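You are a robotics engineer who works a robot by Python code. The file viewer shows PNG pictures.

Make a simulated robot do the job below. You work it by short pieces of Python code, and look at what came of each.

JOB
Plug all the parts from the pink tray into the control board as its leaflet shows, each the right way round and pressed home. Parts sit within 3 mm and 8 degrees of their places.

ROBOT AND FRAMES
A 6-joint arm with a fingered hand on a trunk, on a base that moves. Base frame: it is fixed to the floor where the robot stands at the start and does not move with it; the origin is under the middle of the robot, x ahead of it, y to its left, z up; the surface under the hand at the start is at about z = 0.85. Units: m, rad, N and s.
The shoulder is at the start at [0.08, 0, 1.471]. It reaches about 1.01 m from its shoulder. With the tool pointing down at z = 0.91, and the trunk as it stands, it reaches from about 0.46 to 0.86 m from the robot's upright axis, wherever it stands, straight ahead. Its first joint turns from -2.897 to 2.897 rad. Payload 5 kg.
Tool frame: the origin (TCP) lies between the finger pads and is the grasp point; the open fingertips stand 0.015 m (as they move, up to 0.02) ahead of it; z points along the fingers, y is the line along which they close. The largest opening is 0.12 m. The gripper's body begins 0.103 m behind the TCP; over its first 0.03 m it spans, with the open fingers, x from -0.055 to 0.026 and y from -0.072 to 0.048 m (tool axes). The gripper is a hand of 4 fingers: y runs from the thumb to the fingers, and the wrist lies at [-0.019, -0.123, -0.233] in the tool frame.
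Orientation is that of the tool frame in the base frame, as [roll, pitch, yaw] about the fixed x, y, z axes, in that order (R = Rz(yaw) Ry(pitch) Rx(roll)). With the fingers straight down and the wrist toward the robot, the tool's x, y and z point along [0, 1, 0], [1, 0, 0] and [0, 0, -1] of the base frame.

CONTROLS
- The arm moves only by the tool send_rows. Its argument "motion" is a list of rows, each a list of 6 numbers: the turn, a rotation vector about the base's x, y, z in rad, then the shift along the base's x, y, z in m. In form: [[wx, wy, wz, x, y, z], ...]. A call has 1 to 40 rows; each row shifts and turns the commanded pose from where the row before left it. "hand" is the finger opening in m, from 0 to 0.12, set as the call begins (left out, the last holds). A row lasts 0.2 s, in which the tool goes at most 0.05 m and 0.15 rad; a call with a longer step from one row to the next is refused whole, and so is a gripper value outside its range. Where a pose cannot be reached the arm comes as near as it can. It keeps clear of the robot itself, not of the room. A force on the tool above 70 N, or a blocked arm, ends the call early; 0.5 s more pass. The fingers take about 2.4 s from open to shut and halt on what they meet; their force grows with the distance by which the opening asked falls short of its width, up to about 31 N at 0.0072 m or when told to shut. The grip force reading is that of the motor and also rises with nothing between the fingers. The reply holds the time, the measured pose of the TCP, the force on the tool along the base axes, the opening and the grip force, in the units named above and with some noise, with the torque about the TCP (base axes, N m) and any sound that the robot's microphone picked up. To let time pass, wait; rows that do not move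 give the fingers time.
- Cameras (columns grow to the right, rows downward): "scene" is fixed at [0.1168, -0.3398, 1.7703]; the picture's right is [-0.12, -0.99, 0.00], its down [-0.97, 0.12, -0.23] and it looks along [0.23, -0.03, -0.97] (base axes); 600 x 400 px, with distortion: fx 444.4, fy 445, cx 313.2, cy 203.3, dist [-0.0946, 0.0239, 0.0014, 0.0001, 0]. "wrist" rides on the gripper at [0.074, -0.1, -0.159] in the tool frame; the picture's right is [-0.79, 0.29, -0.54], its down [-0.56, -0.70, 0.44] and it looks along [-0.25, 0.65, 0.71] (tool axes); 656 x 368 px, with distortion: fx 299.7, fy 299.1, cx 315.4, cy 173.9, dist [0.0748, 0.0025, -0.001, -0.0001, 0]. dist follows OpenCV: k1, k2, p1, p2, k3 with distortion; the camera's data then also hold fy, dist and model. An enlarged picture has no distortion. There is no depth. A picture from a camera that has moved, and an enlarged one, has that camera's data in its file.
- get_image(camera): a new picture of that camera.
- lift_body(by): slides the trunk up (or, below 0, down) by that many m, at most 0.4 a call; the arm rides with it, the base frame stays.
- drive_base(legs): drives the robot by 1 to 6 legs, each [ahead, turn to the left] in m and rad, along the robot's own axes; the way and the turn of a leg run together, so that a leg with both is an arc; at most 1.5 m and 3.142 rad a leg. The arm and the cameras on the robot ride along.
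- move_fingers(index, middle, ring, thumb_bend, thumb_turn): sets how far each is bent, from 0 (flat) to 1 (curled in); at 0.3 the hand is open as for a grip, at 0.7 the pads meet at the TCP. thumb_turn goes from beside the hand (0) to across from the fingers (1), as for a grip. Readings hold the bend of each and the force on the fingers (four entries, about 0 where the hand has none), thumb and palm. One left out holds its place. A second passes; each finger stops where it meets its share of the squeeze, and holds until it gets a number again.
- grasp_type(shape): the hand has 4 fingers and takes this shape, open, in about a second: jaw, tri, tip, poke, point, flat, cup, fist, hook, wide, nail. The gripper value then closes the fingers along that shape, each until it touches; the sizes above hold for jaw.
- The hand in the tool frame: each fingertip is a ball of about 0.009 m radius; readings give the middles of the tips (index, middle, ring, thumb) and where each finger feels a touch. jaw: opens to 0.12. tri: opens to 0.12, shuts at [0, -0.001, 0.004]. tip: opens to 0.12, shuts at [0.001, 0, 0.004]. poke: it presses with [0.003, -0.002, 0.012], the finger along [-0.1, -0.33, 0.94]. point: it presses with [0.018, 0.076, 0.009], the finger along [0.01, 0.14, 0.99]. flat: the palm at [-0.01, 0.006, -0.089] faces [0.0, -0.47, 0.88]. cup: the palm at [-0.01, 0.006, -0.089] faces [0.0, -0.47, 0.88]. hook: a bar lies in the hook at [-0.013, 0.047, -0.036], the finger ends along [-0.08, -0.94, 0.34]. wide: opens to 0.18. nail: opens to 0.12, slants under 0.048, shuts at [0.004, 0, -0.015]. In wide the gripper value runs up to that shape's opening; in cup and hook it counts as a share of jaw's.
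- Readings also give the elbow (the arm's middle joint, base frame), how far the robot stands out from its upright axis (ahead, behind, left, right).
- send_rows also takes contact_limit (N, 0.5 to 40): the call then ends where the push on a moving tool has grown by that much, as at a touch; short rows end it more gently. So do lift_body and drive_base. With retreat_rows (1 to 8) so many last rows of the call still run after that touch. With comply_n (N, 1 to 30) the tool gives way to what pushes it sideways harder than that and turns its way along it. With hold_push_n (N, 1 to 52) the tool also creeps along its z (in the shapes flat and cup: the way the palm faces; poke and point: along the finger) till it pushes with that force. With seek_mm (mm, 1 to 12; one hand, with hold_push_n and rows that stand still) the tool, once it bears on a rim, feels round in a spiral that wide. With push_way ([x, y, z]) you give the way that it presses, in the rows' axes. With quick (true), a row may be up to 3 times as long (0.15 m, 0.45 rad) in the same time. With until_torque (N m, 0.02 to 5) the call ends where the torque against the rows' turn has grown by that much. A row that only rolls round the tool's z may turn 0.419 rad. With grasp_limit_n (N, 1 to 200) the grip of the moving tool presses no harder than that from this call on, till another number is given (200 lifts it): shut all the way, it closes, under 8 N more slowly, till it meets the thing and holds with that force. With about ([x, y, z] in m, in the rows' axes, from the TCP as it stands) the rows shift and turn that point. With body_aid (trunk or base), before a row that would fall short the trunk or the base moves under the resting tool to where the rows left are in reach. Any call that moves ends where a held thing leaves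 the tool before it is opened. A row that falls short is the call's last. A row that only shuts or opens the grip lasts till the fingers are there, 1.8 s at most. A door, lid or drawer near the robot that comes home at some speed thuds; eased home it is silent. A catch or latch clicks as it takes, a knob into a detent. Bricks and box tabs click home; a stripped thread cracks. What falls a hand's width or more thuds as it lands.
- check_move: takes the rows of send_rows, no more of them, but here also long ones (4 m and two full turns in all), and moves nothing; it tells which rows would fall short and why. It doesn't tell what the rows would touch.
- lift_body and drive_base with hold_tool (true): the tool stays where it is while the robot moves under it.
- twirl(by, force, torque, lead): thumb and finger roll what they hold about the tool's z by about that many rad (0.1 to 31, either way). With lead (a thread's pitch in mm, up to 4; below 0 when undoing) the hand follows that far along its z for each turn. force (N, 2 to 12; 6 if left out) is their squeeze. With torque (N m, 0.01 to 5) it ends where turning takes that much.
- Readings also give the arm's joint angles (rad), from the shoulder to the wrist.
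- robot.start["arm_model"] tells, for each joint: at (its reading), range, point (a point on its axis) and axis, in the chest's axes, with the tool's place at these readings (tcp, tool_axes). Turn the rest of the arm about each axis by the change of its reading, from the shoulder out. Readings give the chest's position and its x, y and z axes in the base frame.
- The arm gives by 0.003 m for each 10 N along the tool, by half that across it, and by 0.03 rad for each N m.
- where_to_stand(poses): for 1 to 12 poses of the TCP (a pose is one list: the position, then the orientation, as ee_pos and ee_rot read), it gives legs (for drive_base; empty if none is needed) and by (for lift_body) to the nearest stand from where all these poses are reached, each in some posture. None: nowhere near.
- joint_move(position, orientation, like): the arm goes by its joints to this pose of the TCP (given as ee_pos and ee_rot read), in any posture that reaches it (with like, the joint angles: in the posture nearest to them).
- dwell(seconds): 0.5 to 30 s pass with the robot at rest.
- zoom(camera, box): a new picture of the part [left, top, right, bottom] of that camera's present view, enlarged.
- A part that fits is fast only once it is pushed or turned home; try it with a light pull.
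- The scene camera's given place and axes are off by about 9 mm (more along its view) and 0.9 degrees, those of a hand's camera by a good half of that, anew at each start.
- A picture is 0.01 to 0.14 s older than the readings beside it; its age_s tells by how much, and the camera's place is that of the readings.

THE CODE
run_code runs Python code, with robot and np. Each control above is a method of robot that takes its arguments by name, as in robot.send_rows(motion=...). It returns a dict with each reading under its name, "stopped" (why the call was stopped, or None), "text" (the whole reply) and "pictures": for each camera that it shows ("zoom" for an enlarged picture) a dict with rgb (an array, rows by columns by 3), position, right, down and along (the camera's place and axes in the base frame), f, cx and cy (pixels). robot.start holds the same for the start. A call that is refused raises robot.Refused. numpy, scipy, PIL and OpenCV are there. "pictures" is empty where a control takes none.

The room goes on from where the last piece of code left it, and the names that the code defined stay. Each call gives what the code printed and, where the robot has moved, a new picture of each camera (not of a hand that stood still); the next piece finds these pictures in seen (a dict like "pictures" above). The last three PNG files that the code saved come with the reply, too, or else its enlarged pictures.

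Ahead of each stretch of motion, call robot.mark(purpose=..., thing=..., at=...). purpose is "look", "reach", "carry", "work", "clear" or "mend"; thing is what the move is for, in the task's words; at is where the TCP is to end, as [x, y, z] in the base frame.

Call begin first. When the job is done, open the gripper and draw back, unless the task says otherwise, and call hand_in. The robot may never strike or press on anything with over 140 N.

Request:
begin()

```text
The code runs in /workdir/runs/start0.
clock: 0.0
ee_pos: [0.6475, -0.304, 1.0948]
ee_rot: [-3.142, 0.0, 1.571]
contact_force: [-0.8, -0.3, 0.7]
moment: [-0.01, 0.0, 0.02]
opening: 0.1197
grip_force: 0.0
shape: jaw
bend: [0.3, 0.3, 0.3, 0.3, 0.97]
finger forces: [0.1, 0.1, 0.0, 0.0, 0.1, 0.0]
fingertips: [[0.007, 0.0686, 0.0039], [-0.014, 0.0689, 0.0046], [-0.0355, 0.0689, -0.0001], [-0.0002, -0.0691, 0.0024]]
joint angles: [0.628, 0.581, 0.0, 1.646, 0.363, -1.672, -0.487]
elbow: [0.2841, -0.151, 1.1518]
trunk travel left (down, up): [-0.75, 0.09]
robot x, y, heading: [-0.0019, 0.0007, 0.001]
stands out: [0.739, 0.296, 0.338, 0.375]
chest position: [-0.0002, 0.0002, 1.4704]
chest axes: [[1.0, 0.0, -0.0001], [0.0, 1.0, 0.0001], [0.0001, -0.0001, 1.0]]
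at 0 s; pictures: scene, wrist
```

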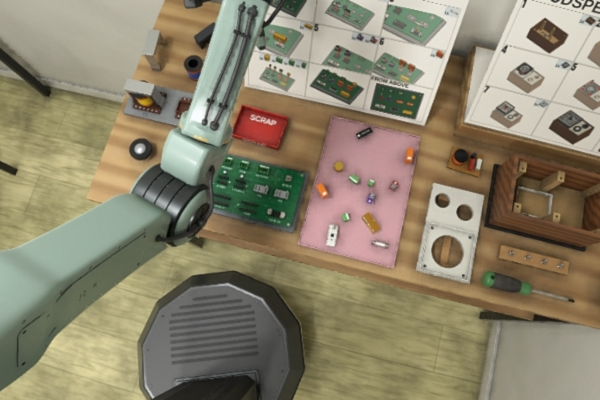

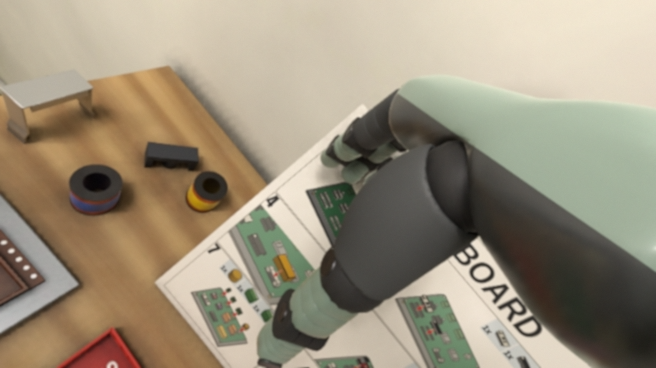

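```python
import numpy as np
from PIL import Image
print(robot.start.keys())
print({k:v for k,v in robot.start['pictures']['scene'].items() if k!='rgb'})
print({k:v for k,v in robot.start['pictures']['wrist'].items() if k!='rgb'})
print(robot.start['arm_model'])
def zs(cam,box,name):
    r=robot.zoom(camera=cam,box=box)
    p=r['pictures']['zoom']
    Image.fromarray(p['rgb']).save(name)
    print(p['rgb'].shape,{k:v for k,v in p.items() if k!='rgb'})
    return p
z1=zs('scene',[240,0,470,135],'a.png')
z2=zs('scene',[290,105,440,275],'b.png')
z3=zs('scene',[200,140,320,240],'c.png')
```

```text
dict_keys(['stopped', 'text', 'clock', 'ee_pos', 'ee_rot', 'contact_force', 'moment', 'opening', 'grip_force', 'shape', 'bend', 'finger forces', 'fingertips', 'joint angles', 'elbow', 'trunk travel left (down, up)', 'robot x, y, heading', 'stands out', 'chest position', 'chest axes', 'pictures', 'arm_model'])
{'position': array([ 0.1168, -0.3398,  1.7703]), 'right': array([-0.1221, -0.9925,  0.    ]), 'down': array([-0.9666,  0.1189, -0.2272]), 'along': array([ 0.2255, -0.0278, -0.9738]), 'f': 444.4, 'cx': 313.2, 'cy': 203.3, 'fy': 445.0, 'dist': array([-0.0946,  0.0239,  0.0014,  0.0001,  0.    ]), 'model': 'radial', 'age_s': 0.064}
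{'position': array([ 0.5453, -0.2295,  1.2536]), 'right': array([ 0.2884, -0.7893,  0.5421]), 'down': array([-0.6996, -0.5602, -0.4435]), 'along': array([ 0.6537, -0.2513, -0.7138]), 'f': 299.7, 'cx': 315.4, 'cy': 173.9, 'fy': 299.1, 'dist': array([ 0.0748,  0.0025, -0.001 , -0.0001,  0.    ]), 'model': 'radial', 'age_s': 0.036}
{'at': [0.62779, 0.58189, 0.0, 1.64532, 0.36303, -1.67255, -0.48677], 'range': [[-2.86234, 2.86234], [-1.15192, 2.16421], [0.0, 0.0], [0.03491, 2.56563], [-2.86234, 2.86234], [-2.00713, 2.00713], [-3.00197, 3.00197]], 'point': [[0.0799, 0.0002, 0.1051], [0.0799, 0.0002, 0.0001], [0.1342, -0.0393, -0.102], [0.2871, -0.1503, -0.3187], [0.376, -0.2148, -0.283], [0.5242, -0.3223, -0.1419], [0.5663, -0.3223, -0.1978]], 'axis': [[0.0001, -0.0001, -1.0], [-0.5874, -0.8093, 0.0], [0.0, 0.0, 0.0], [-0.5874, -0.8093, 0.0], [0.6411, -0.4652, 0.6104], [-0.3737, -0.8839, -0.2812], [0.6017, -0.0003, -0.7987]], 'slides': [False, False, False, False, False, False, False], 'tcp': [0.6471, -0.3029, -0.375], 'tool_axes': [[0.0001, 1.0, -0.0003], [1.0, -0.0001, -0.0001], [-0.0001, -0.0003, -1.0]]}
(396, 600, 3) {'position': array([ 0.1168, -0.3398,  1.7703]), 'right': array([-0.1221, -0.9925,  0.    ]), 'down': array([-0.9666,  0.1189, -0.2272]), 'along': array([ 0.2255, -0.0278, -0.9738]), 'f': 1125.2, 'cx': 189.7, 'cy': 550.3, 'age_s': 0.064}
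(396, 600, 3) {'position': array([ 0.1168, -0.3398,  1.7703]), 'right': array([-0.1221, -0.9925,  0.    ]), 'down': array([-0.9666,  0.1189, -0.2272]), 'along': array([ 0.2255, -0.0278, -0.9738]), 'f': 1024.3, 'cx': 178.8, 'cy': 229.2, 'age_s': 0.064}
(396, 600, 3) {'position': array([ 0.1168, -0.3398,  1.7703]), 'right': array([-0.1221, -0.9925,  0.    ]), 'down': array([-0.9666,  0.1189, -0.2272]), 'along': array([ 0.2255, -0.0278, -0.9738]), 'f': 1747.3, 'cx': 511.1, 'cy': 250.9, 'age_s': 0.064}
at 0 s; pictures: a.png, b.png, c.png
```

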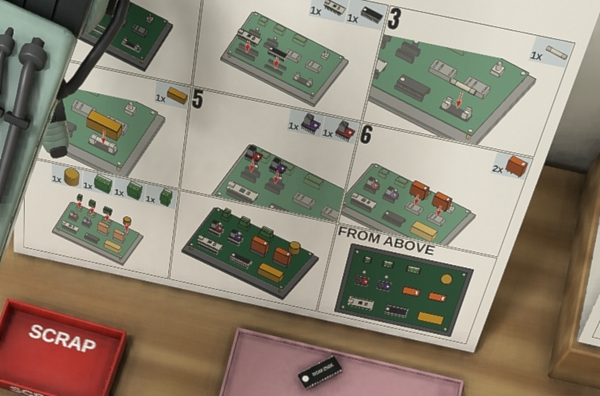

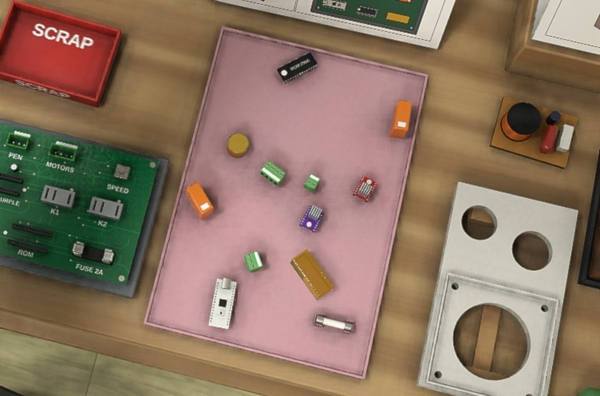

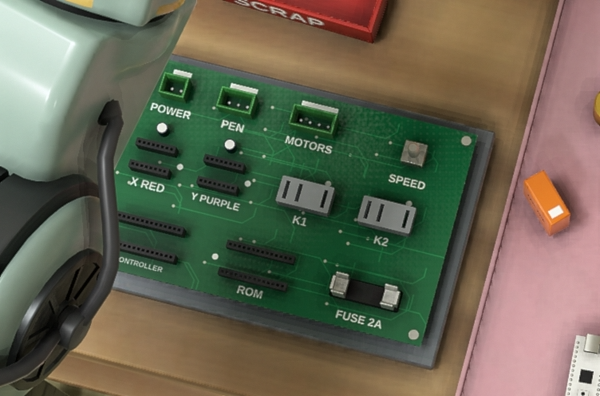

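```python
z=zs('scene',[345,60,445,126],'a.png')
z=zs('scene',[295,55,395,121],'b.png')
z=zs('scene',[240,45,340,111],'c.png')
```

```text
(396, 600, 3) {'position': array([ 0.1168, -0.3398,  1.7703]), 'right': array([-0.1221, -0.9925,  0.    ]), 'down': array([-0.9666,  0.1189, -0.2272]), 'along': array([ 0.2255, -0.0278, -0.9738]), 'f': 2568.7, 'cx': -180.6, 'cy': 843.4, 'age_s': 0.064}
(396, 600, 3) {'position': array([ 0.1168, -0.3398,  1.7703]), 'right': array([-0.1221, -0.9925,  0.    ]), 'down': array([-0.9666,  0.1189, -0.2272]), 'along': array([ 0.2255, -0.0278, -0.9738]), 'f': 2592.3, 'cx': 111.7, 'cy': 877.2, 'age_s': 0.064}
(396, 600, 3) {'position': array([ 0.1168, -0.3398,  1.7703]), 'right': array([-0.1221, -0.9925,  0.    ]), 'down': array([-0.9666,  0.1189, -0.2272]), 'along': array([ 0.2255, -0.0278, -0.9738]), 'f': 2585.5, 'cx': 437.1, 'cy': 934.5, 'age_s': 0.064}
at 0 s; pictures: a.png, b.png, c.png
```

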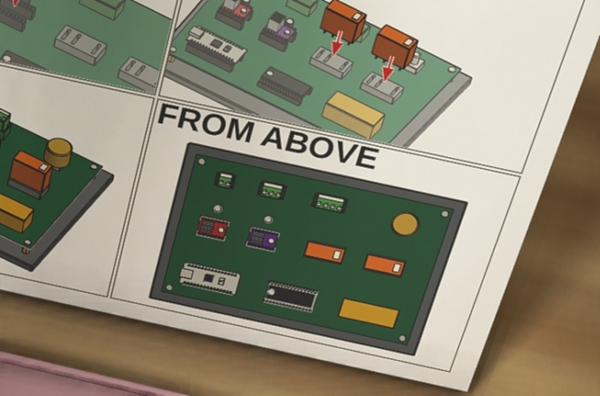

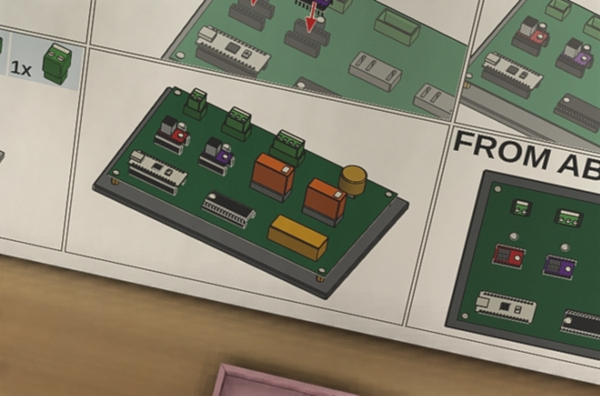

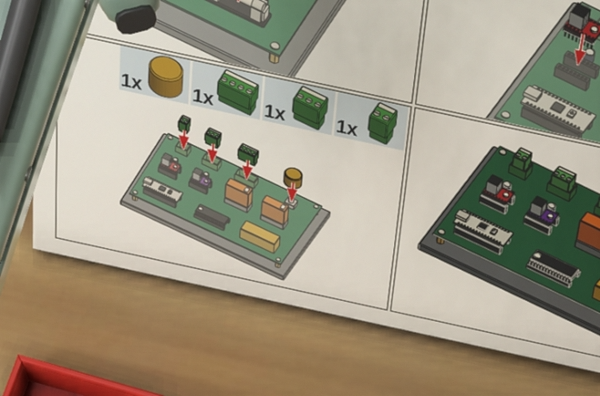

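```python
z=zs('scene',[365,0,465,66],'a.png')
z=zs('scene',[300,0,400,66],'b.png')
z=zs('scene',[240,0,340,66],'c.png')
```

```text
(396, 600, 3) {'position': array([ 0.1168, -0.3398,  1.7703]), 'right': array([-0.1221, -0.9925,  0.    ]), 'down': array([-0.9666,  0.1189, -0.2272]), 'along': array([ 0.2255, -0.0278, -0.9738]), 'f': 2475.2, 'cx': -282.3, 'cy': 1168.3, 'age_s': 0.064}
(396, 600, 3) {'position': array([ 0.1168, -0.3398,  1.7703]), 'right': array([-0.1221, -0.9925,  0.    ]), 'down': array([-0.9666,  0.1189, -0.2272]), 'along': array([ 0.2255, -0.0278, -0.9738]), 'f': 2522.7, 'cx': 85.6, 'cy': 1182.1, 'age_s': 0.064}
(396, 600, 3) {'position': array([ 0.1168, -0.3398,  1.7703]), 'right': array([-0.1221, -0.9925,  0.    ]), 'down': array([-0.9666,  0.1189, -0.2272]), 'along': array([ 0.2255, -0.0278, -0.9738]), 'f': 2529.2, 'cx': 435.4, 'cy': 1184.1, 'age_s': 0.064}
at 0 s; pictures: a.png, b.png, c.png
```

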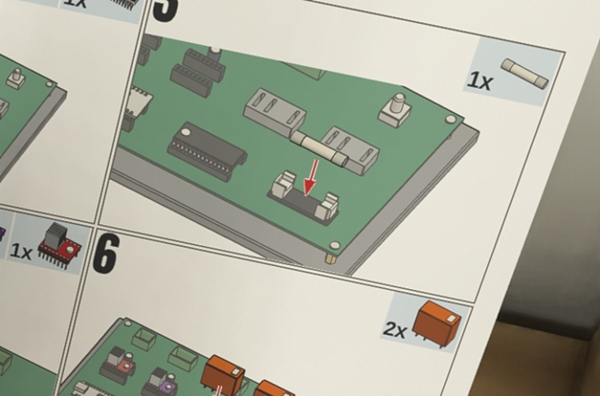

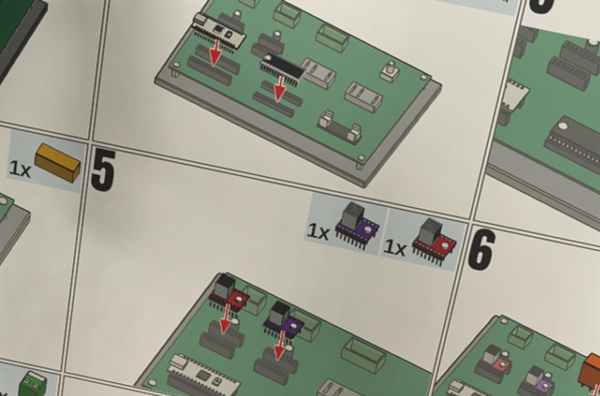

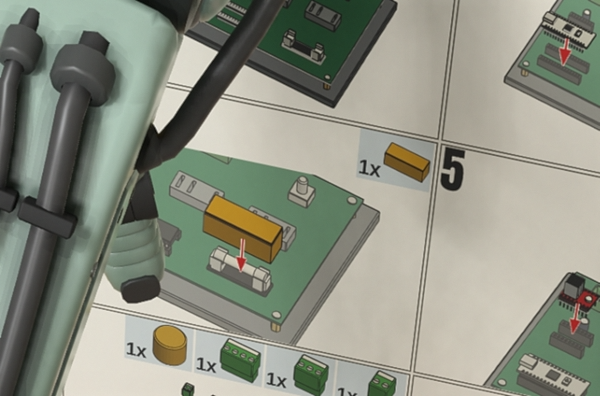

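```python
z=zs('scene',[330,110,430,176],'a.png')
z=zs('scene',[310,155,410,221],'b.png')
z=zs('scene',[305,200,405,266],'c.png')
```

```text
(396, 600, 3) {'position': array([ 0.1168, -0.3398,  1.7703]), 'right': array([-0.1221, -0.9925,  0.    ]), 'down': array([-0.9666,  0.1189, -0.2272]), 'along': array([ 0.2255, -0.0278, -0.9738]), 'f': 2623.3, 'cx': -98.5, 'cy': 556.7, 'age_s': 0.064}
(396, 600, 3) {'position': array([ 0.1168, -0.3398,  1.7703]), 'right': array([-0.1221, -0.9925,  0.    ]), 'down': array([-0.9666,  0.1189, -0.2272]), 'along': array([ 0.2255, -0.0278, -0.9738]), 'f': 2651.6, 'cx': 19.0, 'cy': 289.8, 'age_s': 0.064}
(396, 600, 3) {'position': array([ 0.1168, -0.3398,  1.7703]), 'right': array([-0.1221, -0.9925,  0.    ]), 'down': array([-0.9666,  0.1189, -0.2272]), 'along': array([ 0.2255, -0.0278, -0.9738]), 'f': 2653.9, 'cx': 48.9, 'cy': 19.7, 'age_s': 0.064}
at 0 s; pictures: a.png, b.png, c.png
```

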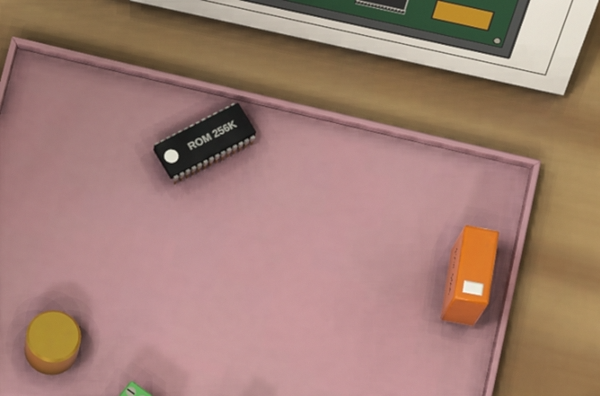

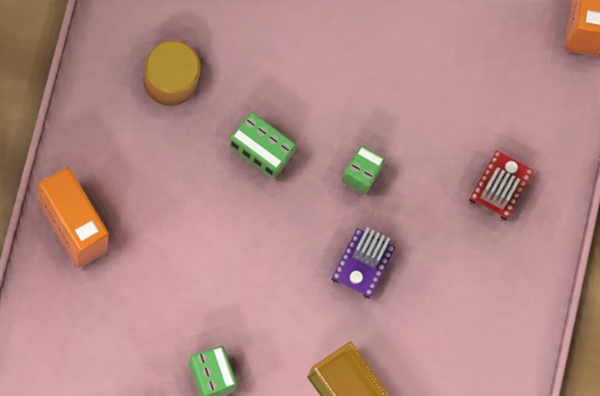

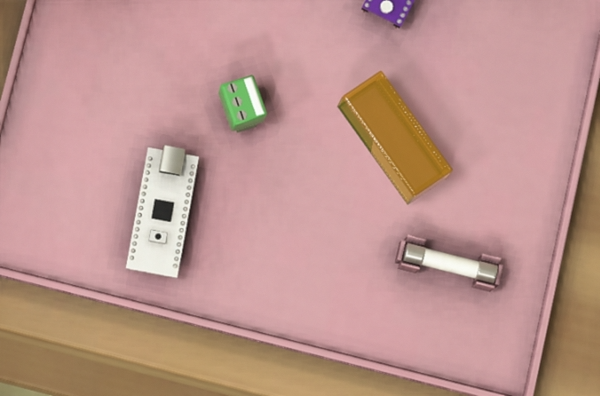

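```python
z=zs('scene',[372,83,422,116],'a.png')
z=zs('scene',[305,63,365,103],'b.png')
z=zs('scene',[222,150,282,190],'c.png')
```

```text
(396, 600, 3) {'position': array([ 0.1168, -0.3398,  1.7703]), 'right': array([-0.1221, -0.9925,  0.    ]), 'down': array([-0.9666,  0.1189, -0.2272]), 'along': array([ 0.2255, -0.0278, -0.9738]), 'f': 5150.8, 'cx': -681.7, 'cy': 1412.4, 'age_s': 0.064}
(396, 600, 3) {'position': array([ 0.1168, -0.3398,  1.7703]), 'right': array([-0.1221, -0.9925,  0.    ]), 'down': array([-0.9666,  0.1189, -0.2272]), 'along': array([ 0.2255, -0.0278, -0.9738]), 'f': 4279.3, 'cx': 87.4, 'cy': 1365.7, 'age_s': 0.064}
(396, 600, 3) {'position': array([ 0.1168, -0.3398,  1.7703]), 'right': array([-0.1221, -0.9925,  0.    ]), 'down': array([-0.9666,  0.1189, -0.2272]), 'along': array([ 0.2255, -0.0278, -0.9738]), 'f': 4364.5, 'cx': 903.6, 'cy': 526.1, 'age_s': 0.064}
at 0 s; pictures: a.png, b.png, c.png
```

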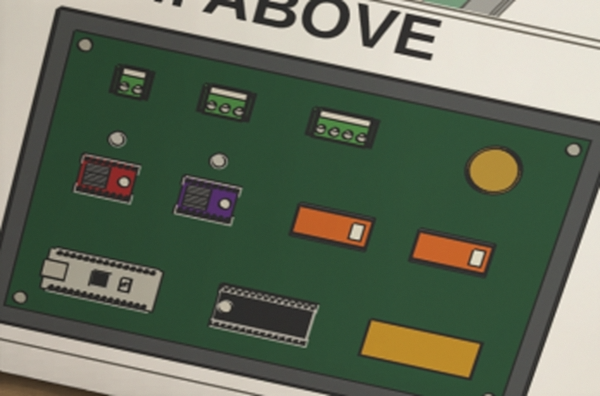

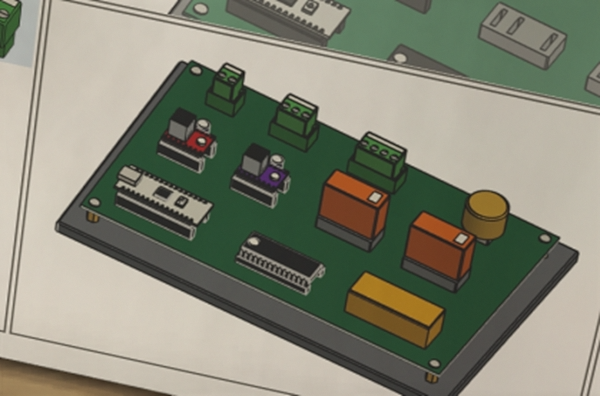

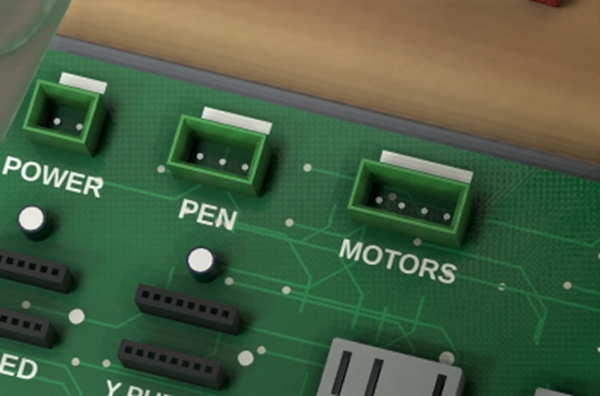

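```python
z=zs('wrist',[180,250,300,360],'a.png')
z=zs('wrist',[380,240,580,368],'b.png')
z=zs('wrist',[270,110,430,250],'c.png')
```

```text
(373, 656, 3) {'position': array([ 0.5453, -0.2295,  1.2536]), 'right': array([ 0.2884, -0.7893,  0.5421]), 'down': array([-0.6996, -0.5602, -0.4435]), 'along': array([ 0.6537, -0.2513, -0.7138]), 'f': 1047.2, 'cx': 586.1, 'cy': -261.8, 'age_s': 0.036}
(373, 656, 3) {'position': array([ 0.5453, -0.2295,  1.2536]), 'right': array([ 0.2884, -0.7893,  0.5421]), 'down': array([-0.6996, -0.5602, -0.4435]), 'along': array([ 0.6537, -0.2513, -0.7138]), 'f': 889.8, 'cx': -136.8, 'cy': -186.8, 'age_s': 0.036}
(373, 656, 3) {'position': array([ 0.5453, -0.2295,  1.2536]), 'right': array([ 0.2884, -0.7893,  0.5421]), 'down': array([-0.6996, -0.5602, -0.4435]), 'along': array([ 0.6537, -0.2513, -0.7138]), 'f': 800.8, 'cx': 237.0, 'cy': 170.2, 'age_s': 0.036}
at 0 s; pictures: a.png, b.png, c.png
```

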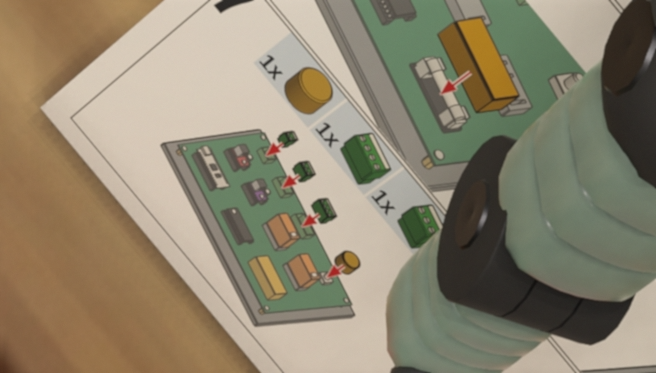

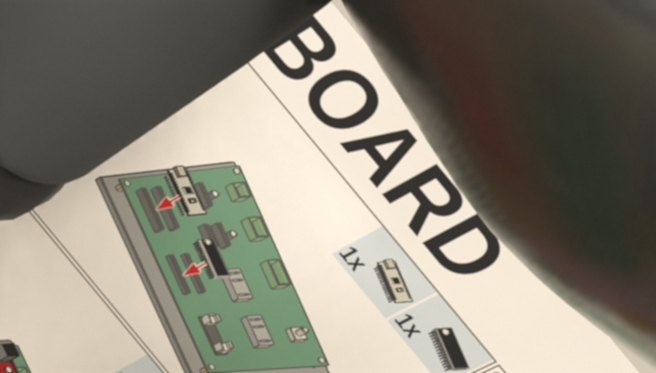

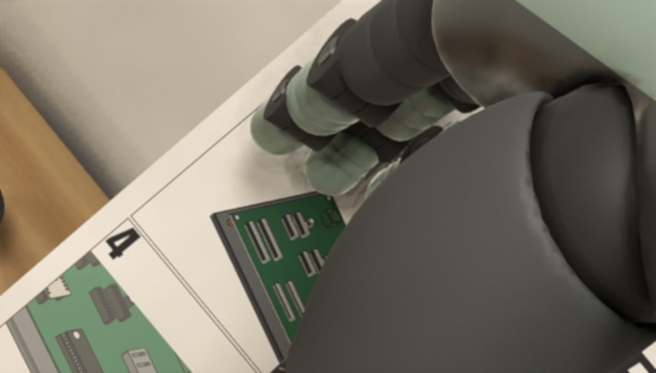

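```python
import cv2, pickle, os
from scipy.spatial.transform import Rotation as Rot
np.set_printoptions(precision=4,suppress=True,linewidth=150)
S0=robot.start['pictures']['scene']; W0=robot.start['pictures']['wrist']
def Rcam(p): return np.stack([p['right'],p['down'],p['along']],1)
def ortho_R(R):
    u,_,vt=np.linalg.svd(R); return u@vt
def proj(p,X,R=None,C=None):
    R=ortho_R(Rcam(p)) if R is None else R; C=p['position'] if C is None else C
    Y=(np.asarray(X,float)-C)@R
    x=Y[...,0]/Y[...,2]; y=Y[...,1]/Y[...,2]
    if 'dist' in p:
        k1,k2,p1,p2,k3=p['dist']; r2=x*x+y*y; g=1+k1*r2+k2*r2*r2+k3*r2**3
        x,y=x*g+2*p1*x*y+p2*(r2+2*x*x), y*g+p1*(r2+2*y*y)+2*p2*x*y
    return np.stack([p['f']*x+p['cx'],p.get('fy',p['f'])*y+p['cy']],-1)
def norm(p,uv):
    uv=np.asarray(uv,float)
    if 'dist' in p:
        K=np.array([[p['f'],0,p['cx']],[0,p['fy'],p['cy']],[0,0,1]])
        return cv2.undistortPoints(uv.reshape(-1,1,2),K,p['dist']).reshape(uv.shape)
    return (uv-[p['cx'],p['cy']])/p['f']
def onz(p,uv,z,R=None,C=None):
    R=ortho_R(Rcam(p)) if R is None else R; C=p['position'] if C is None else C
    n=norm(p,uv); d=np.concatenate([n,np.ones(n.shape[:-1]+(1,))],-1)@R.T
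    return C+d*((z-C[2])/d[...,2:3])
def zoom(cam,box): return robot.zoom(camera=cam,box=[int(b) for b in box])['pictures']['zoom']
# mosaic of the scene, as an undistorted pinhole picture with f=2666
def mosaic(x0,y0,x1,y1,F=2666.):
    n0=norm(S0,[[x0,y0],[x1,y0],[x0,y1],[x1,y1]])
    lo=n0.min(0); hi=n0.max(0); W,H=((hi-lo)*F).astype(int)
    acc=np.zeros((H,W,3)); wt=np.zeros((H,W))
    xs=np.linspace(x0,max(x0,x1-100),max(1,int(np.ceil((x1-x0-100)/88))+1)); ys=np.linspace(y0,max(y0,y1-66),max(1,int(np.ceil((y1-y0-66)/56))+1))
    cx,cy=-lo*F
    for xx in xs:
        for yy in ys:
            p=zoom('scene',[xx,yy,int(xx)+100,int(yy)+66]); s=F/p['f']
            M=np.array([[s,0,cx-s*p['cx']],[0,s,cy-s*p['cy']]])
            h,w=p['rgb'].shape[:2]
            m=np.minimum.outer(np.minimum(np.arange(h),np.arange(h)[::-1]),np.minimum(np.arange(w),np.arange(w)[::-1])).astype(np.float32)
            m=np.clip(m-2,0,20)
            mm=cv2.warpAffine(m,M,(W,H)); acc+=cv2.warpAffine(p['rgb'].astype(np.float32),M,(W,H),flags=cv2.INTER_CUBIC)*mm[...,None]; wt+=mm
    q={k:S0[k] for k in ('position','right','down','along')}
    q.update(f=F,cx=cx,cy=cy,rgb=np.clip(acc/np.maximum(wt,1e-6)[...,None],0,255).astype(np.uint8))
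    return q
M0=mosaic(100,0,480,290)
print(M0['rgb'].shape)
Image.fromarray(M0['rgb']).save('M0.png')
for n,uv in dict(tray_fl=(330,116),tray_fr=(421,136),tray_nl=(300,243),tray_nr=(395,268),board_fr=(307,170),board_nr=(296,233),edge1=(88,200),edge2=(600,325),edge3=(300,259)).items():
    print(n,onz(S0,np.array([uv]),0.85))
print(robot.start['clock'])
```

```text
(1803, 2369, 3)
tray_fl [[ 0.5243 -0.4278  0.85  ]]
tray_fr [[ 0.453  -0.6226  0.85  ]]
tray_nl [[ 0.2491 -0.3284  0.85  ]]
tray_nr [[ 0.1733 -0.5171  0.85  ]]
board_fr [[ 0.405  -0.3617  0.85  ]]
board_nr [[ 0.271  -0.3225  0.85  ]]
edge1 [[0.3976 0.1209 0.85  ]]
edge2 [[-0.0004 -0.9274  0.85  ]]
edge3 [[ 0.216  -0.3245  0.85  ]]
0.0
at 0 s; pictures: none, as the robot has not moved
```

View /workdir/runs/start0/M0.png

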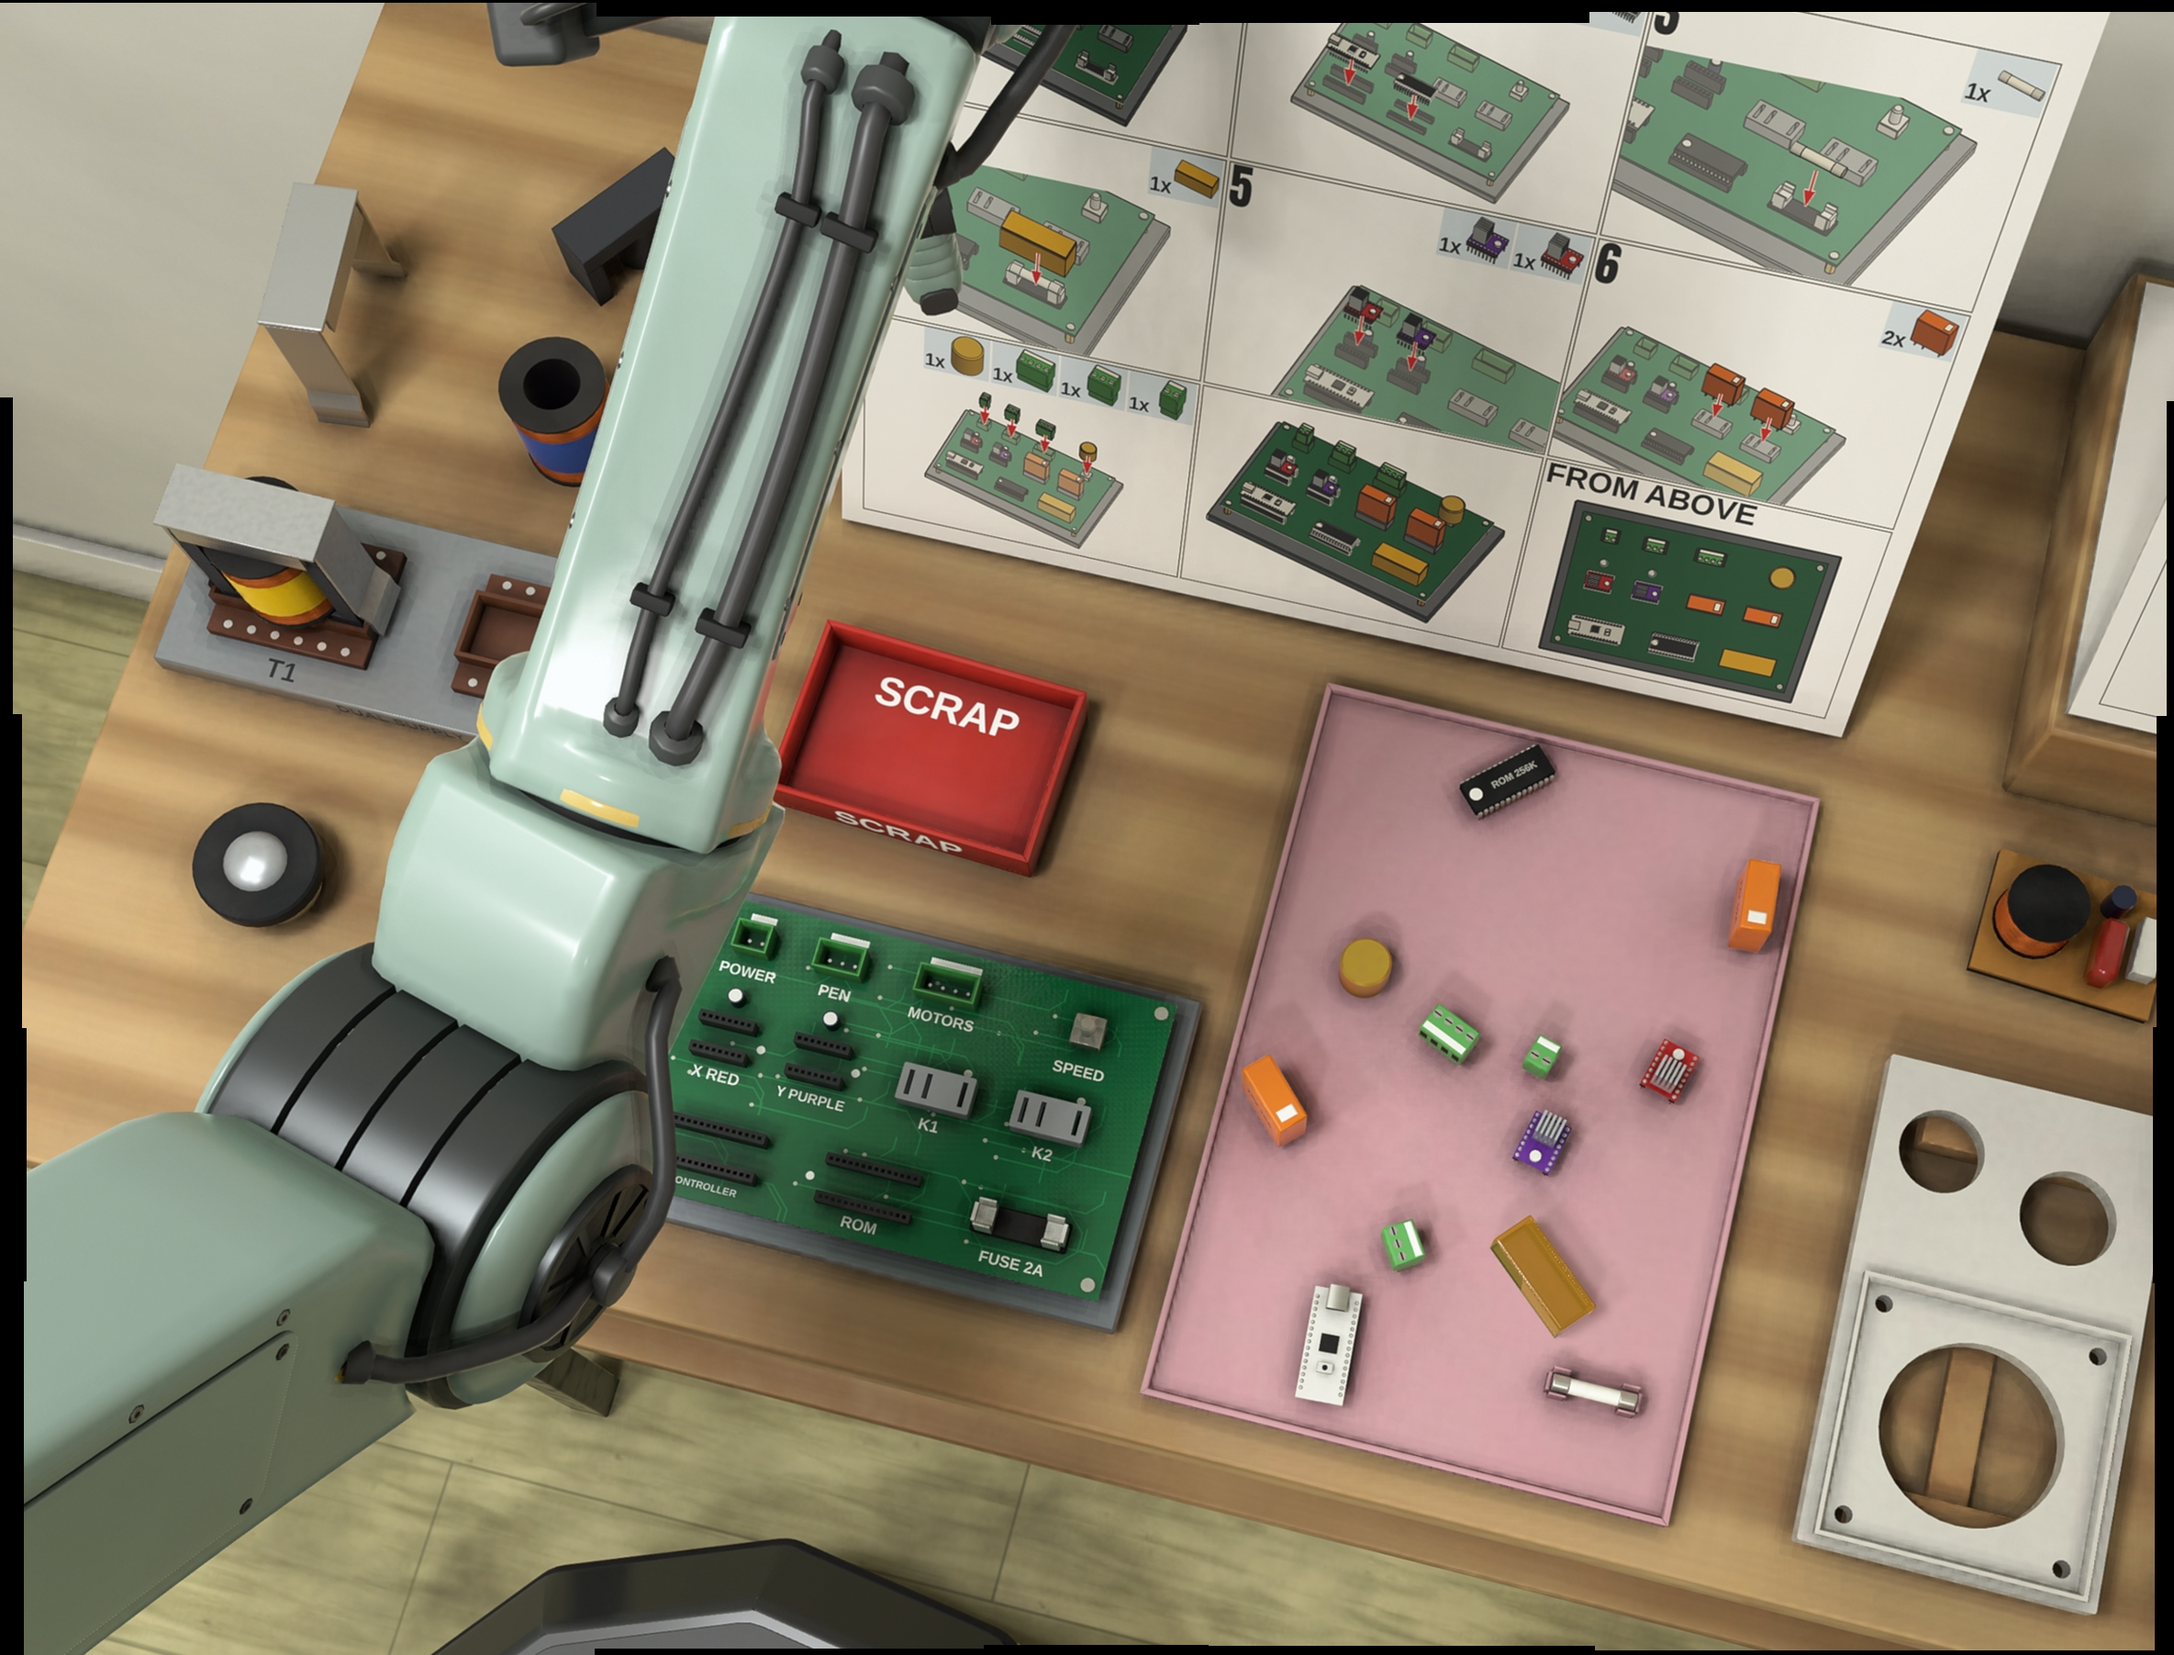

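```python
from scipy.optimize import least_squares
AM=robot.start['arm_model']
Q0=np.array(AM['at']); RNG=np.array(AM['range']); PT=np.array(AM['point']); AX=np.array(AM['axis'])
TA=np.array(AM['tool_axes']).T
def fk(q,full=False):
    R=np.eye(3); t=np.zeros(3); pts=[]
    for i in range(7):
        pts.append(R@PT[i]+t)
        if i==2: continue
        Ri=Rot.from_rotvec(AX[i]/np.linalg.norm(AX[i])*(q[i]-Q0[i])).as_matrix()
        t=R@(PT[i]-Ri@PT[i])+t; R=R@Ri
    out=(R@np.array(AM['tcp'])+t, R@ortho_R(TA))
    return out+(np.array(pts),) if full else out
def Rtool(th,tilt=0.):
    # th: heading (deg) of tool y ; tilt (deg) about tool x
    return Rot.from_euler('xyz',[-np.pi,0,np.pi/2+np.radians(th)]).as_matrix()@Rot.from_euler('x',np.radians(tilt)).as_matrix()
idx=[0,1,3,4,5,6]
def ik(p,R,chest=(0,0,1.4704),hd=0.,q0=None):
    Rb=Rot.from_euler('z',hd).as_matrix(); pl=Rb.T@(np.array(p)-chest); Rl=Rb.T@R
    q=np.array(Q0 if q0 is None else q0,float)
    def f(x):
        q[idx]=x; a,b=fk(q); return np.r_[a-pl,0.2*Rot.from_matrix(b@Rl.T).as_rotvec()]
    s=least_squares(f,q[idx].copy(),method='lm'); q[idx]=s.x
    marg=np.min(np.minimum(q-RNG[:,0],RNG[:,1]-q)[idx])
    return q.copy(),np.linalg.norm(s.fun),marg
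k=2369/2208
rough={'ctl':((1350,1365),0.862),'rom':((1531,792),0.86),'fuse':((1618,1412),0.86),'cover':((1572,1295),0.865),'red':((1697,1085),0.865),'purple':((1567,1158),0.865),'rel1':((1293,1108),0.87),'rel2':((1786,905),0.87),'knob':((1386,977),0.865),'p4':((1474,1045),0.865),'p2':((1567,1068),0.865),'p3':((1427,1258),0.865),
's_ctl':((720,1165),0.875),'s_rom':((882,1203),0.875),'s_fuse':((1036,1240),0.875),'s_red':((735,1050),0.875),'s_purple':((832,1074),0.875),'s_k1':((951,1104),0.875),'s_k2':((1067,1133),0.875),'s_knob':((1105,1043),0.88),'s_p2':((766,948),0.875),'s_p3':((854,968),0.875),'s_p4':((963,994),0.875)}
RP={n:onz(M0,np.array([uv])*k,z)[0] for n,(uv,z) in rough.items()}
for n,p in RP.items(): print(n,p)
def scan(p,chest,hd=0):
    # follow heading from the radial direction both ways
    az=np.degrees(np.arctan2(p[1]-chest[1]-0.08*np.sin(hd),p[0]-chest[0]-0.08*np.cos(hd)))
    q00=Q0.copy(); q00[0]=-(np.radians(az)-hd); q00[4]=0; q00[6]=0
    qc,e,m=ik(p,Rtool(az),chest,hd,q00); res=[]
    for sg in (-1,1):
        q=qc; last=None
        for d in range(0,200,10):
            q,e,m=ik(p,Rtool(az+sg*d),chest,hd,q)
            if e>1e-4 or m<0: break
            last=az+sg*d
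        res.append(last)
    return az,qc,res
for ch in [(0,0,1.4704),(0,0,1.55)]:
    print(ch)
    for n in ['ctl','rom','red','p4','fuse','s_ctl','s_red','s_p4','s_fuse']:
        print(n,scan(RP[n],np.array(ch)))
```

```text
ctl [ 0.2549 -0.3964  0.862 ]
rom [ 0.4706 -0.4965  0.86  ]
fuse [ 0.2258 -0.4922  0.86  ]
cover [ 0.2703 -0.4813  0.865 ]
red [ 0.3443 -0.5404  0.865 ]
purple [ 0.3222 -0.4874  0.865 ]
rel1 [ 0.3527 -0.3876  0.87  ]
rel2 [ 0.4093 -0.5847  0.87  ]
knob [ 0.401  -0.4296  0.865 ]
p4 [ 0.3701 -0.4591  0.865 ]
p2 [ 0.3569 -0.4927  0.865 ]
p3 [ 0.2907 -0.4299  0.865 ]
s_ctl [ 0.3556 -0.1737  0.875 ]
s_rom [ 0.3339 -0.232   0.875 ]
s_fuse [ 0.3131 -0.287   0.875 ]
s_red [ 0.3992 -0.1826  0.875 ]
s_purple [ 0.3855 -0.2179  0.875 ]
s_k1 [ 0.3685 -0.2609  0.875 ]
s_k2 [ 0.3521 -0.3027  0.875 ]
s_knob [ 0.3835 -0.3206  0.88  ]
s_p2 [ 0.4379 -0.1973  0.875 ]
s_p3 [ 0.4259 -0.2297  0.875 ]
s_p4 [ 0.4106 -0.2695  0.875 ]
(0, 0, 1.4704)
ctl (np.float64(-66.19805613707273), array([ 1.218 , -0.1667,  0.    ,  1.9459,  0.0416, -1.1348, -0.0676]), [np.float64(-166.19805613707274), np.float64(43.801943862927274)])
rom (np.float64(-51.80826786769715), array([ 0.9425,  0.3267,  0.    ,  1.3449,  0.027 , -1.0265, -0.0445]), [np.float64(-151.80826786769714), np.float64(28.191732132302853)])
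red (np.float64(-63.93959913198163), array([ 1.1566,  0.2478,  0.    ,  1.4737,  0.0278, -1.0763, -0.0456]), [np.float64(-173.93959913198162), np.float64(26.06040086801837)])
p4 (np.float64(-57.707170698529005), array([ 1.0535,  0.1018,  0.    ,  1.6662,  0.0309, -1.123 , -0.0504]), [np.float64(-207.707170698529), np.float64(72.29282930147099)])
fuse (np.float64(-73.50239157999006), array([ 1.3326,  0.0283,  0.    ,  1.7391,  0.0332, -1.1225, -0.0541]), [np.float64(-193.50239157999005), np.float64(96.49760842000994)])
s_ctl (np.float64(-32.21961242727312), array([ 0.6584, -0.4374,  0.    ,  2.1881,  0.0646, -1.1081, -0.1056]), [np.float64(-122.21961242727312), np.float64(57.78038757272688)])
s_red (np.float64(-29.7699933116222), array([ 0.5993, -0.3281,  0.    ,  2.116 ,  0.0527, -1.1443, -0.0855]), [np.float64(-119.7699933116222), np.float64(60.2300066883778)])
s_p4 (np.float64(-39.18582648784167), array([ 0.7482, -0.1798,  0.    ,  1.996 ,  0.042 , -1.1718, -0.0676]), [np.float64(-129.18582648784167), np.float64(60.81417351215833)])
s_fuse (np.float64(-50.92391377076468), array([ 0.9676, -0.3229,  0.    ,  2.1122,  0.0521, -1.1457, -0.0845]), [np.float64(-140.92391377076467), np.float64(39.07608622923532)])
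(0, 0, 1.55)
ctl (np.float64(-66.19805613707273), array([ 1.218 , -0.1626,  0.    ,  1.7089,  0.048 , -0.9021, -0.0798]), [np.float64(-226.19805613707274), np.float64(103.80194386292727)])
rom (np.float64(-51.80826786769715), array([ 0.9425,  0.3588,  0.    ,  1.0609,  0.0329, -0.7746, -0.0541]), [np.float64(-121.80826786769714), np.float64(-1.8082678676971469)])
red (np.float64(-63.93959913198163), array([ 1.1566,  0.2657,  0.    ,  1.2143,  0.033 , -0.835 , -0.0546]), [np.float64(-153.93959913198162), np.float64(6.06040086801837)])
p4 (np.float64(-57.707170698529005), array([ 1.0535,  0.1085,  0.    ,  1.4245,  0.0359, -0.8882, -0.0597]), [np.float64(-177.707170698529), np.float64(42.292829301470995)])
fuse (np.float64(-73.50239157999006), array([ 1.3326,  0.035 ,  0.    ,  1.498 ,  0.0385, -0.8883, -0.0641]), [np.float64(-203.50239157999005), np.float64(36.49760842000994)])
s_ctl (np.float64(-32.21961242727312), array([ 0.6584, -0.4276,  0.    ,  1.9488,  0.0751, -0.8791, -0.1247]), [np.float64(-142.21961242727312), np.float64(87.78038757272688)])
s_red (np.float64(-29.7699933116222), array([ 0.5993, -0.3256,  0.    ,  1.881 ,  0.0607, -0.9122, -0.1008]), [np.float64(-149.76999331162222), np.float64(90.2300066883778)])
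s_p4 (np.float64(-39.18582648784167), array([ 0.7482, -0.1828,  0.    ,  1.7654,  0.0479, -0.9386, -0.0796]), [np.float64(-169.18582648784167), np.float64(110.81417351215833)])
s_fuse (np.float64(-50.92391377076468), array([ 0.9677, -0.3206,  0.    ,  1.8774,  0.0599, -0.9135, -0.0997]), [np.float64(-170.92391377076467), np.float64(79.07608622923533)])
at 0 s; pictures: none, as the robot has not moved
```

```python
def cur(r): return np.array(r['ee_pos']),Rot.from_euler('xyz',r['ee_rot']).as_matrix()
p0,R0=cur(robot.start)
def row(pa,Ra,pb,Rb): return list(Rot.from_matrix(Rb@Ra.T).as_rotvec())+list(np.array(pb)-pa)
def pose(p,R): return list(map(float,p))+list(map(float,Rot.from_matrix(R).as_euler('xyz')))
for n,th in [('s_ctl',-20.5),('s_red',-20.5),('s_fuse',-20.5),('s_p2',-20.5),('ctl',-103.5),('rom',19.5),('s_red',-110.5),('s_p4',-110.5),('p4',47.5)]:
    r=robot.check_move(motion=[row(p0,R0,RP[n]+[0,0,0.06],Rtool(th)),[0,0,0,0,0,-0.05]])
    print(n,th,r['text'])
G={'ctl':-103.5,'rom':19.5,'fuse':-17.5,'purple':-117.5,'rel2':-105.5}
poses=[pose(RP[n],Rtool(t)) for n,t in G.items()]+[pose(RP[n],Rtool(-20.5)) for n in ['s_ctl','s_fuse','s_p2','s_red']]
print(robot.where_to_stand(poses=poses)['text'])
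```

```text
s_ctl -20.5 would fall short: row 1, 2 (row 1: the arm would meet the robot's body; short by 0.023 m and 0.017 rad; no clear posture reaches the last pose from here; it does with the base 0.1 m ahead and 0.0 to the left; it does with the tool turned by [0.087, 0.244, 0.0] rad about the base axes; with body_aid the robot looks for a place from which the rows are in reach)
fingertips at the last pose, as now bent (base frame): [[0.422, -0.189, 0.882], [0.415, -0.21, 0.881], [0.407, -0.231, 0.886], [0.291, -0.149, 0.884]]
s_red -20.5 would fall short: row 2 (row 2: the arm would meet the robot's body; short by 0.014 m and 0.0 rad; the last pose is in reach with the trunk moved by -0.05 m; with body_aid the robot looks for a place from which the rows are in reach)
fingertips at the last pose, as now bent (base frame): [[0.465, -0.198, 0.882], [0.459, -0.219, 0.881], [0.451, -0.24, 0.886], [0.334, -0.157, 0.884]]
s_fuse -20.5 every row is in reach
fingertips at the last pose, as now bent (base frame): [[0.379, -0.302, 0.882], [0.372, -0.323, 0.881], [0.365, -0.344, 0.886], [0.248, -0.262, 0.884]]
s_p2 -20.5 every row is in reach
fingertips at the last pose, as now bent (base frame): [[0.504, -0.213, 0.882], [0.497, -0.234, 0.881], [0.49, -0.254, 0.886], [0.373, -0.172, 0.884]]
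ctl -103.5 every row is in reach
fingertips at the last pose, as now bent (base frame): [[0.246, -0.463, 0.869], [0.225, -0.459, 0.868], [0.203, -0.454, 0.873], [0.271, -0.328, 0.871]]
rom 19.5 every row is in reach
fingertips at the last pose, as now bent (base frame): [[0.532, -0.465, 0.867], [0.54, -0.486, 0.866], [0.547, -0.506, 0.871], [0.405, -0.519, 0.869]]
s_red -110.5 every row is in reach
fingertips at the last pose, as now bent (base frame): [[0.383, -0.248, 0.882], [0.362, -0.241, 0.881], [0.341, -0.234, 0.886], [0.423, -0.117, 0.884]]
s_p4 -110.5 every row is in reach
fingertips at the last pose, as now bent (base frame): [[0.394, -0.335, 0.882], [0.373, -0.328, 0.881], [0.352, -0.321, 0.886], [0.434, -0.204, 0.884]]
p4 47.5 every row is in reach
fingertips at the last pose, as now bent (base frame): [[0.41, -0.403, 0.872], [0.427, -0.417, 0.871], [0.443, -0.432, 0.876], [0.323, -0.509, 0.874]]
legs: [[0.0, 0.785], [-0.1061, 0.0], [0.0, -0.785]]
by: -0.1
at 0 s; pictures: scene, wrist
```

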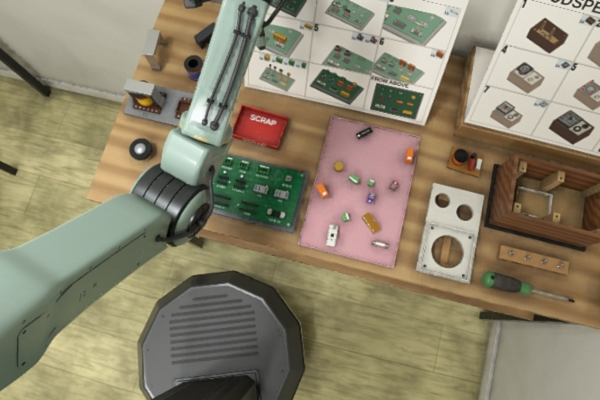

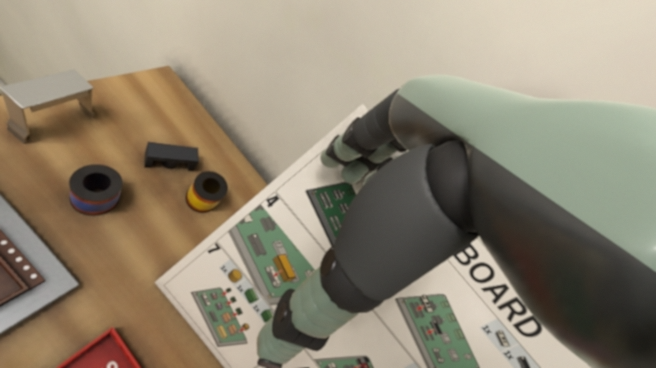

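```python
need=[('ctl',-103.5),('s_ctl',-20.5),('rom',19.5),('s_rom',-20.5),('fuse',-17.5),('s_fuse',-20.5),('red',-25.5),('s_red',-110.5),('red',64.5),('s_red',-20.5),('purple',-117.5),('rel2',-105.5),('p4',47.5),('s_p4',-110.5),('p4',-132.5),('s_p4',69.5),('s_p2',-20.5)]
def okpose(p,th,d,h,dy=0):
    sh=np.array([d,dy,-h]); 
    thm=np.clip(th,-60,0)
    a=RP['s_knob']+[0.08,-0.03,0.12]+sh
    rows=[row(p0,R0,a,Rtool(-30)),row(a,Rtool(-30),p+sh+[0,0,0.07],Rtool(th)),[0,0,0,0,0,-0.07]]
    t=robot.check_move(motion=rows)['text']
    return 'ok' if t.startswith('every') else ('BODY' if "body" in t.split(';')[0] else 'X')
for d in (0.07,0.10,0.13):
    for h in (0,-0.06,-0.12):
        out=[f'{n}{th:.0f}:{o}' for n,th in need if (o:=okpose(RP[n],th,d,h))!='ok']
        print(d,h,out)
```

```text
0.07 0 ['rom20:X', 's_red-110:X', 'red64:X', 's_p470:X']
0.07 -0.06 ['s_red-110:X', 'red64:X', 's_p470:X']
0.07 -0.12 ['s_red-110:X', 'red64:X', 'p448:X', 's_p4-110:X', 'p4-132:X', 's_p470:X']
0.1 0 ['rom20:X', 'red64:X']
0.1 -0.06 ['s_red-110:X', 'red64:X', 's_p470:X']
0.1 -0.12 ['s_red-110:X', 'red64:X', 'p448:X', 's_p4-110:X', 's_p470:X']
0.13 0 ['rom20:X', 'red64:X', 'rel2-106:X', 'p448:X']
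0.13 -0.06 ['rom20:X', 's_red-110:X', 'red64:X', 's_p470:X']
0.13 -0.12 ['s_red-110:X', 'red64:X', 's_p4-110:X', 's_p470:X']
at 0 s; pictures: scene, wrist
```

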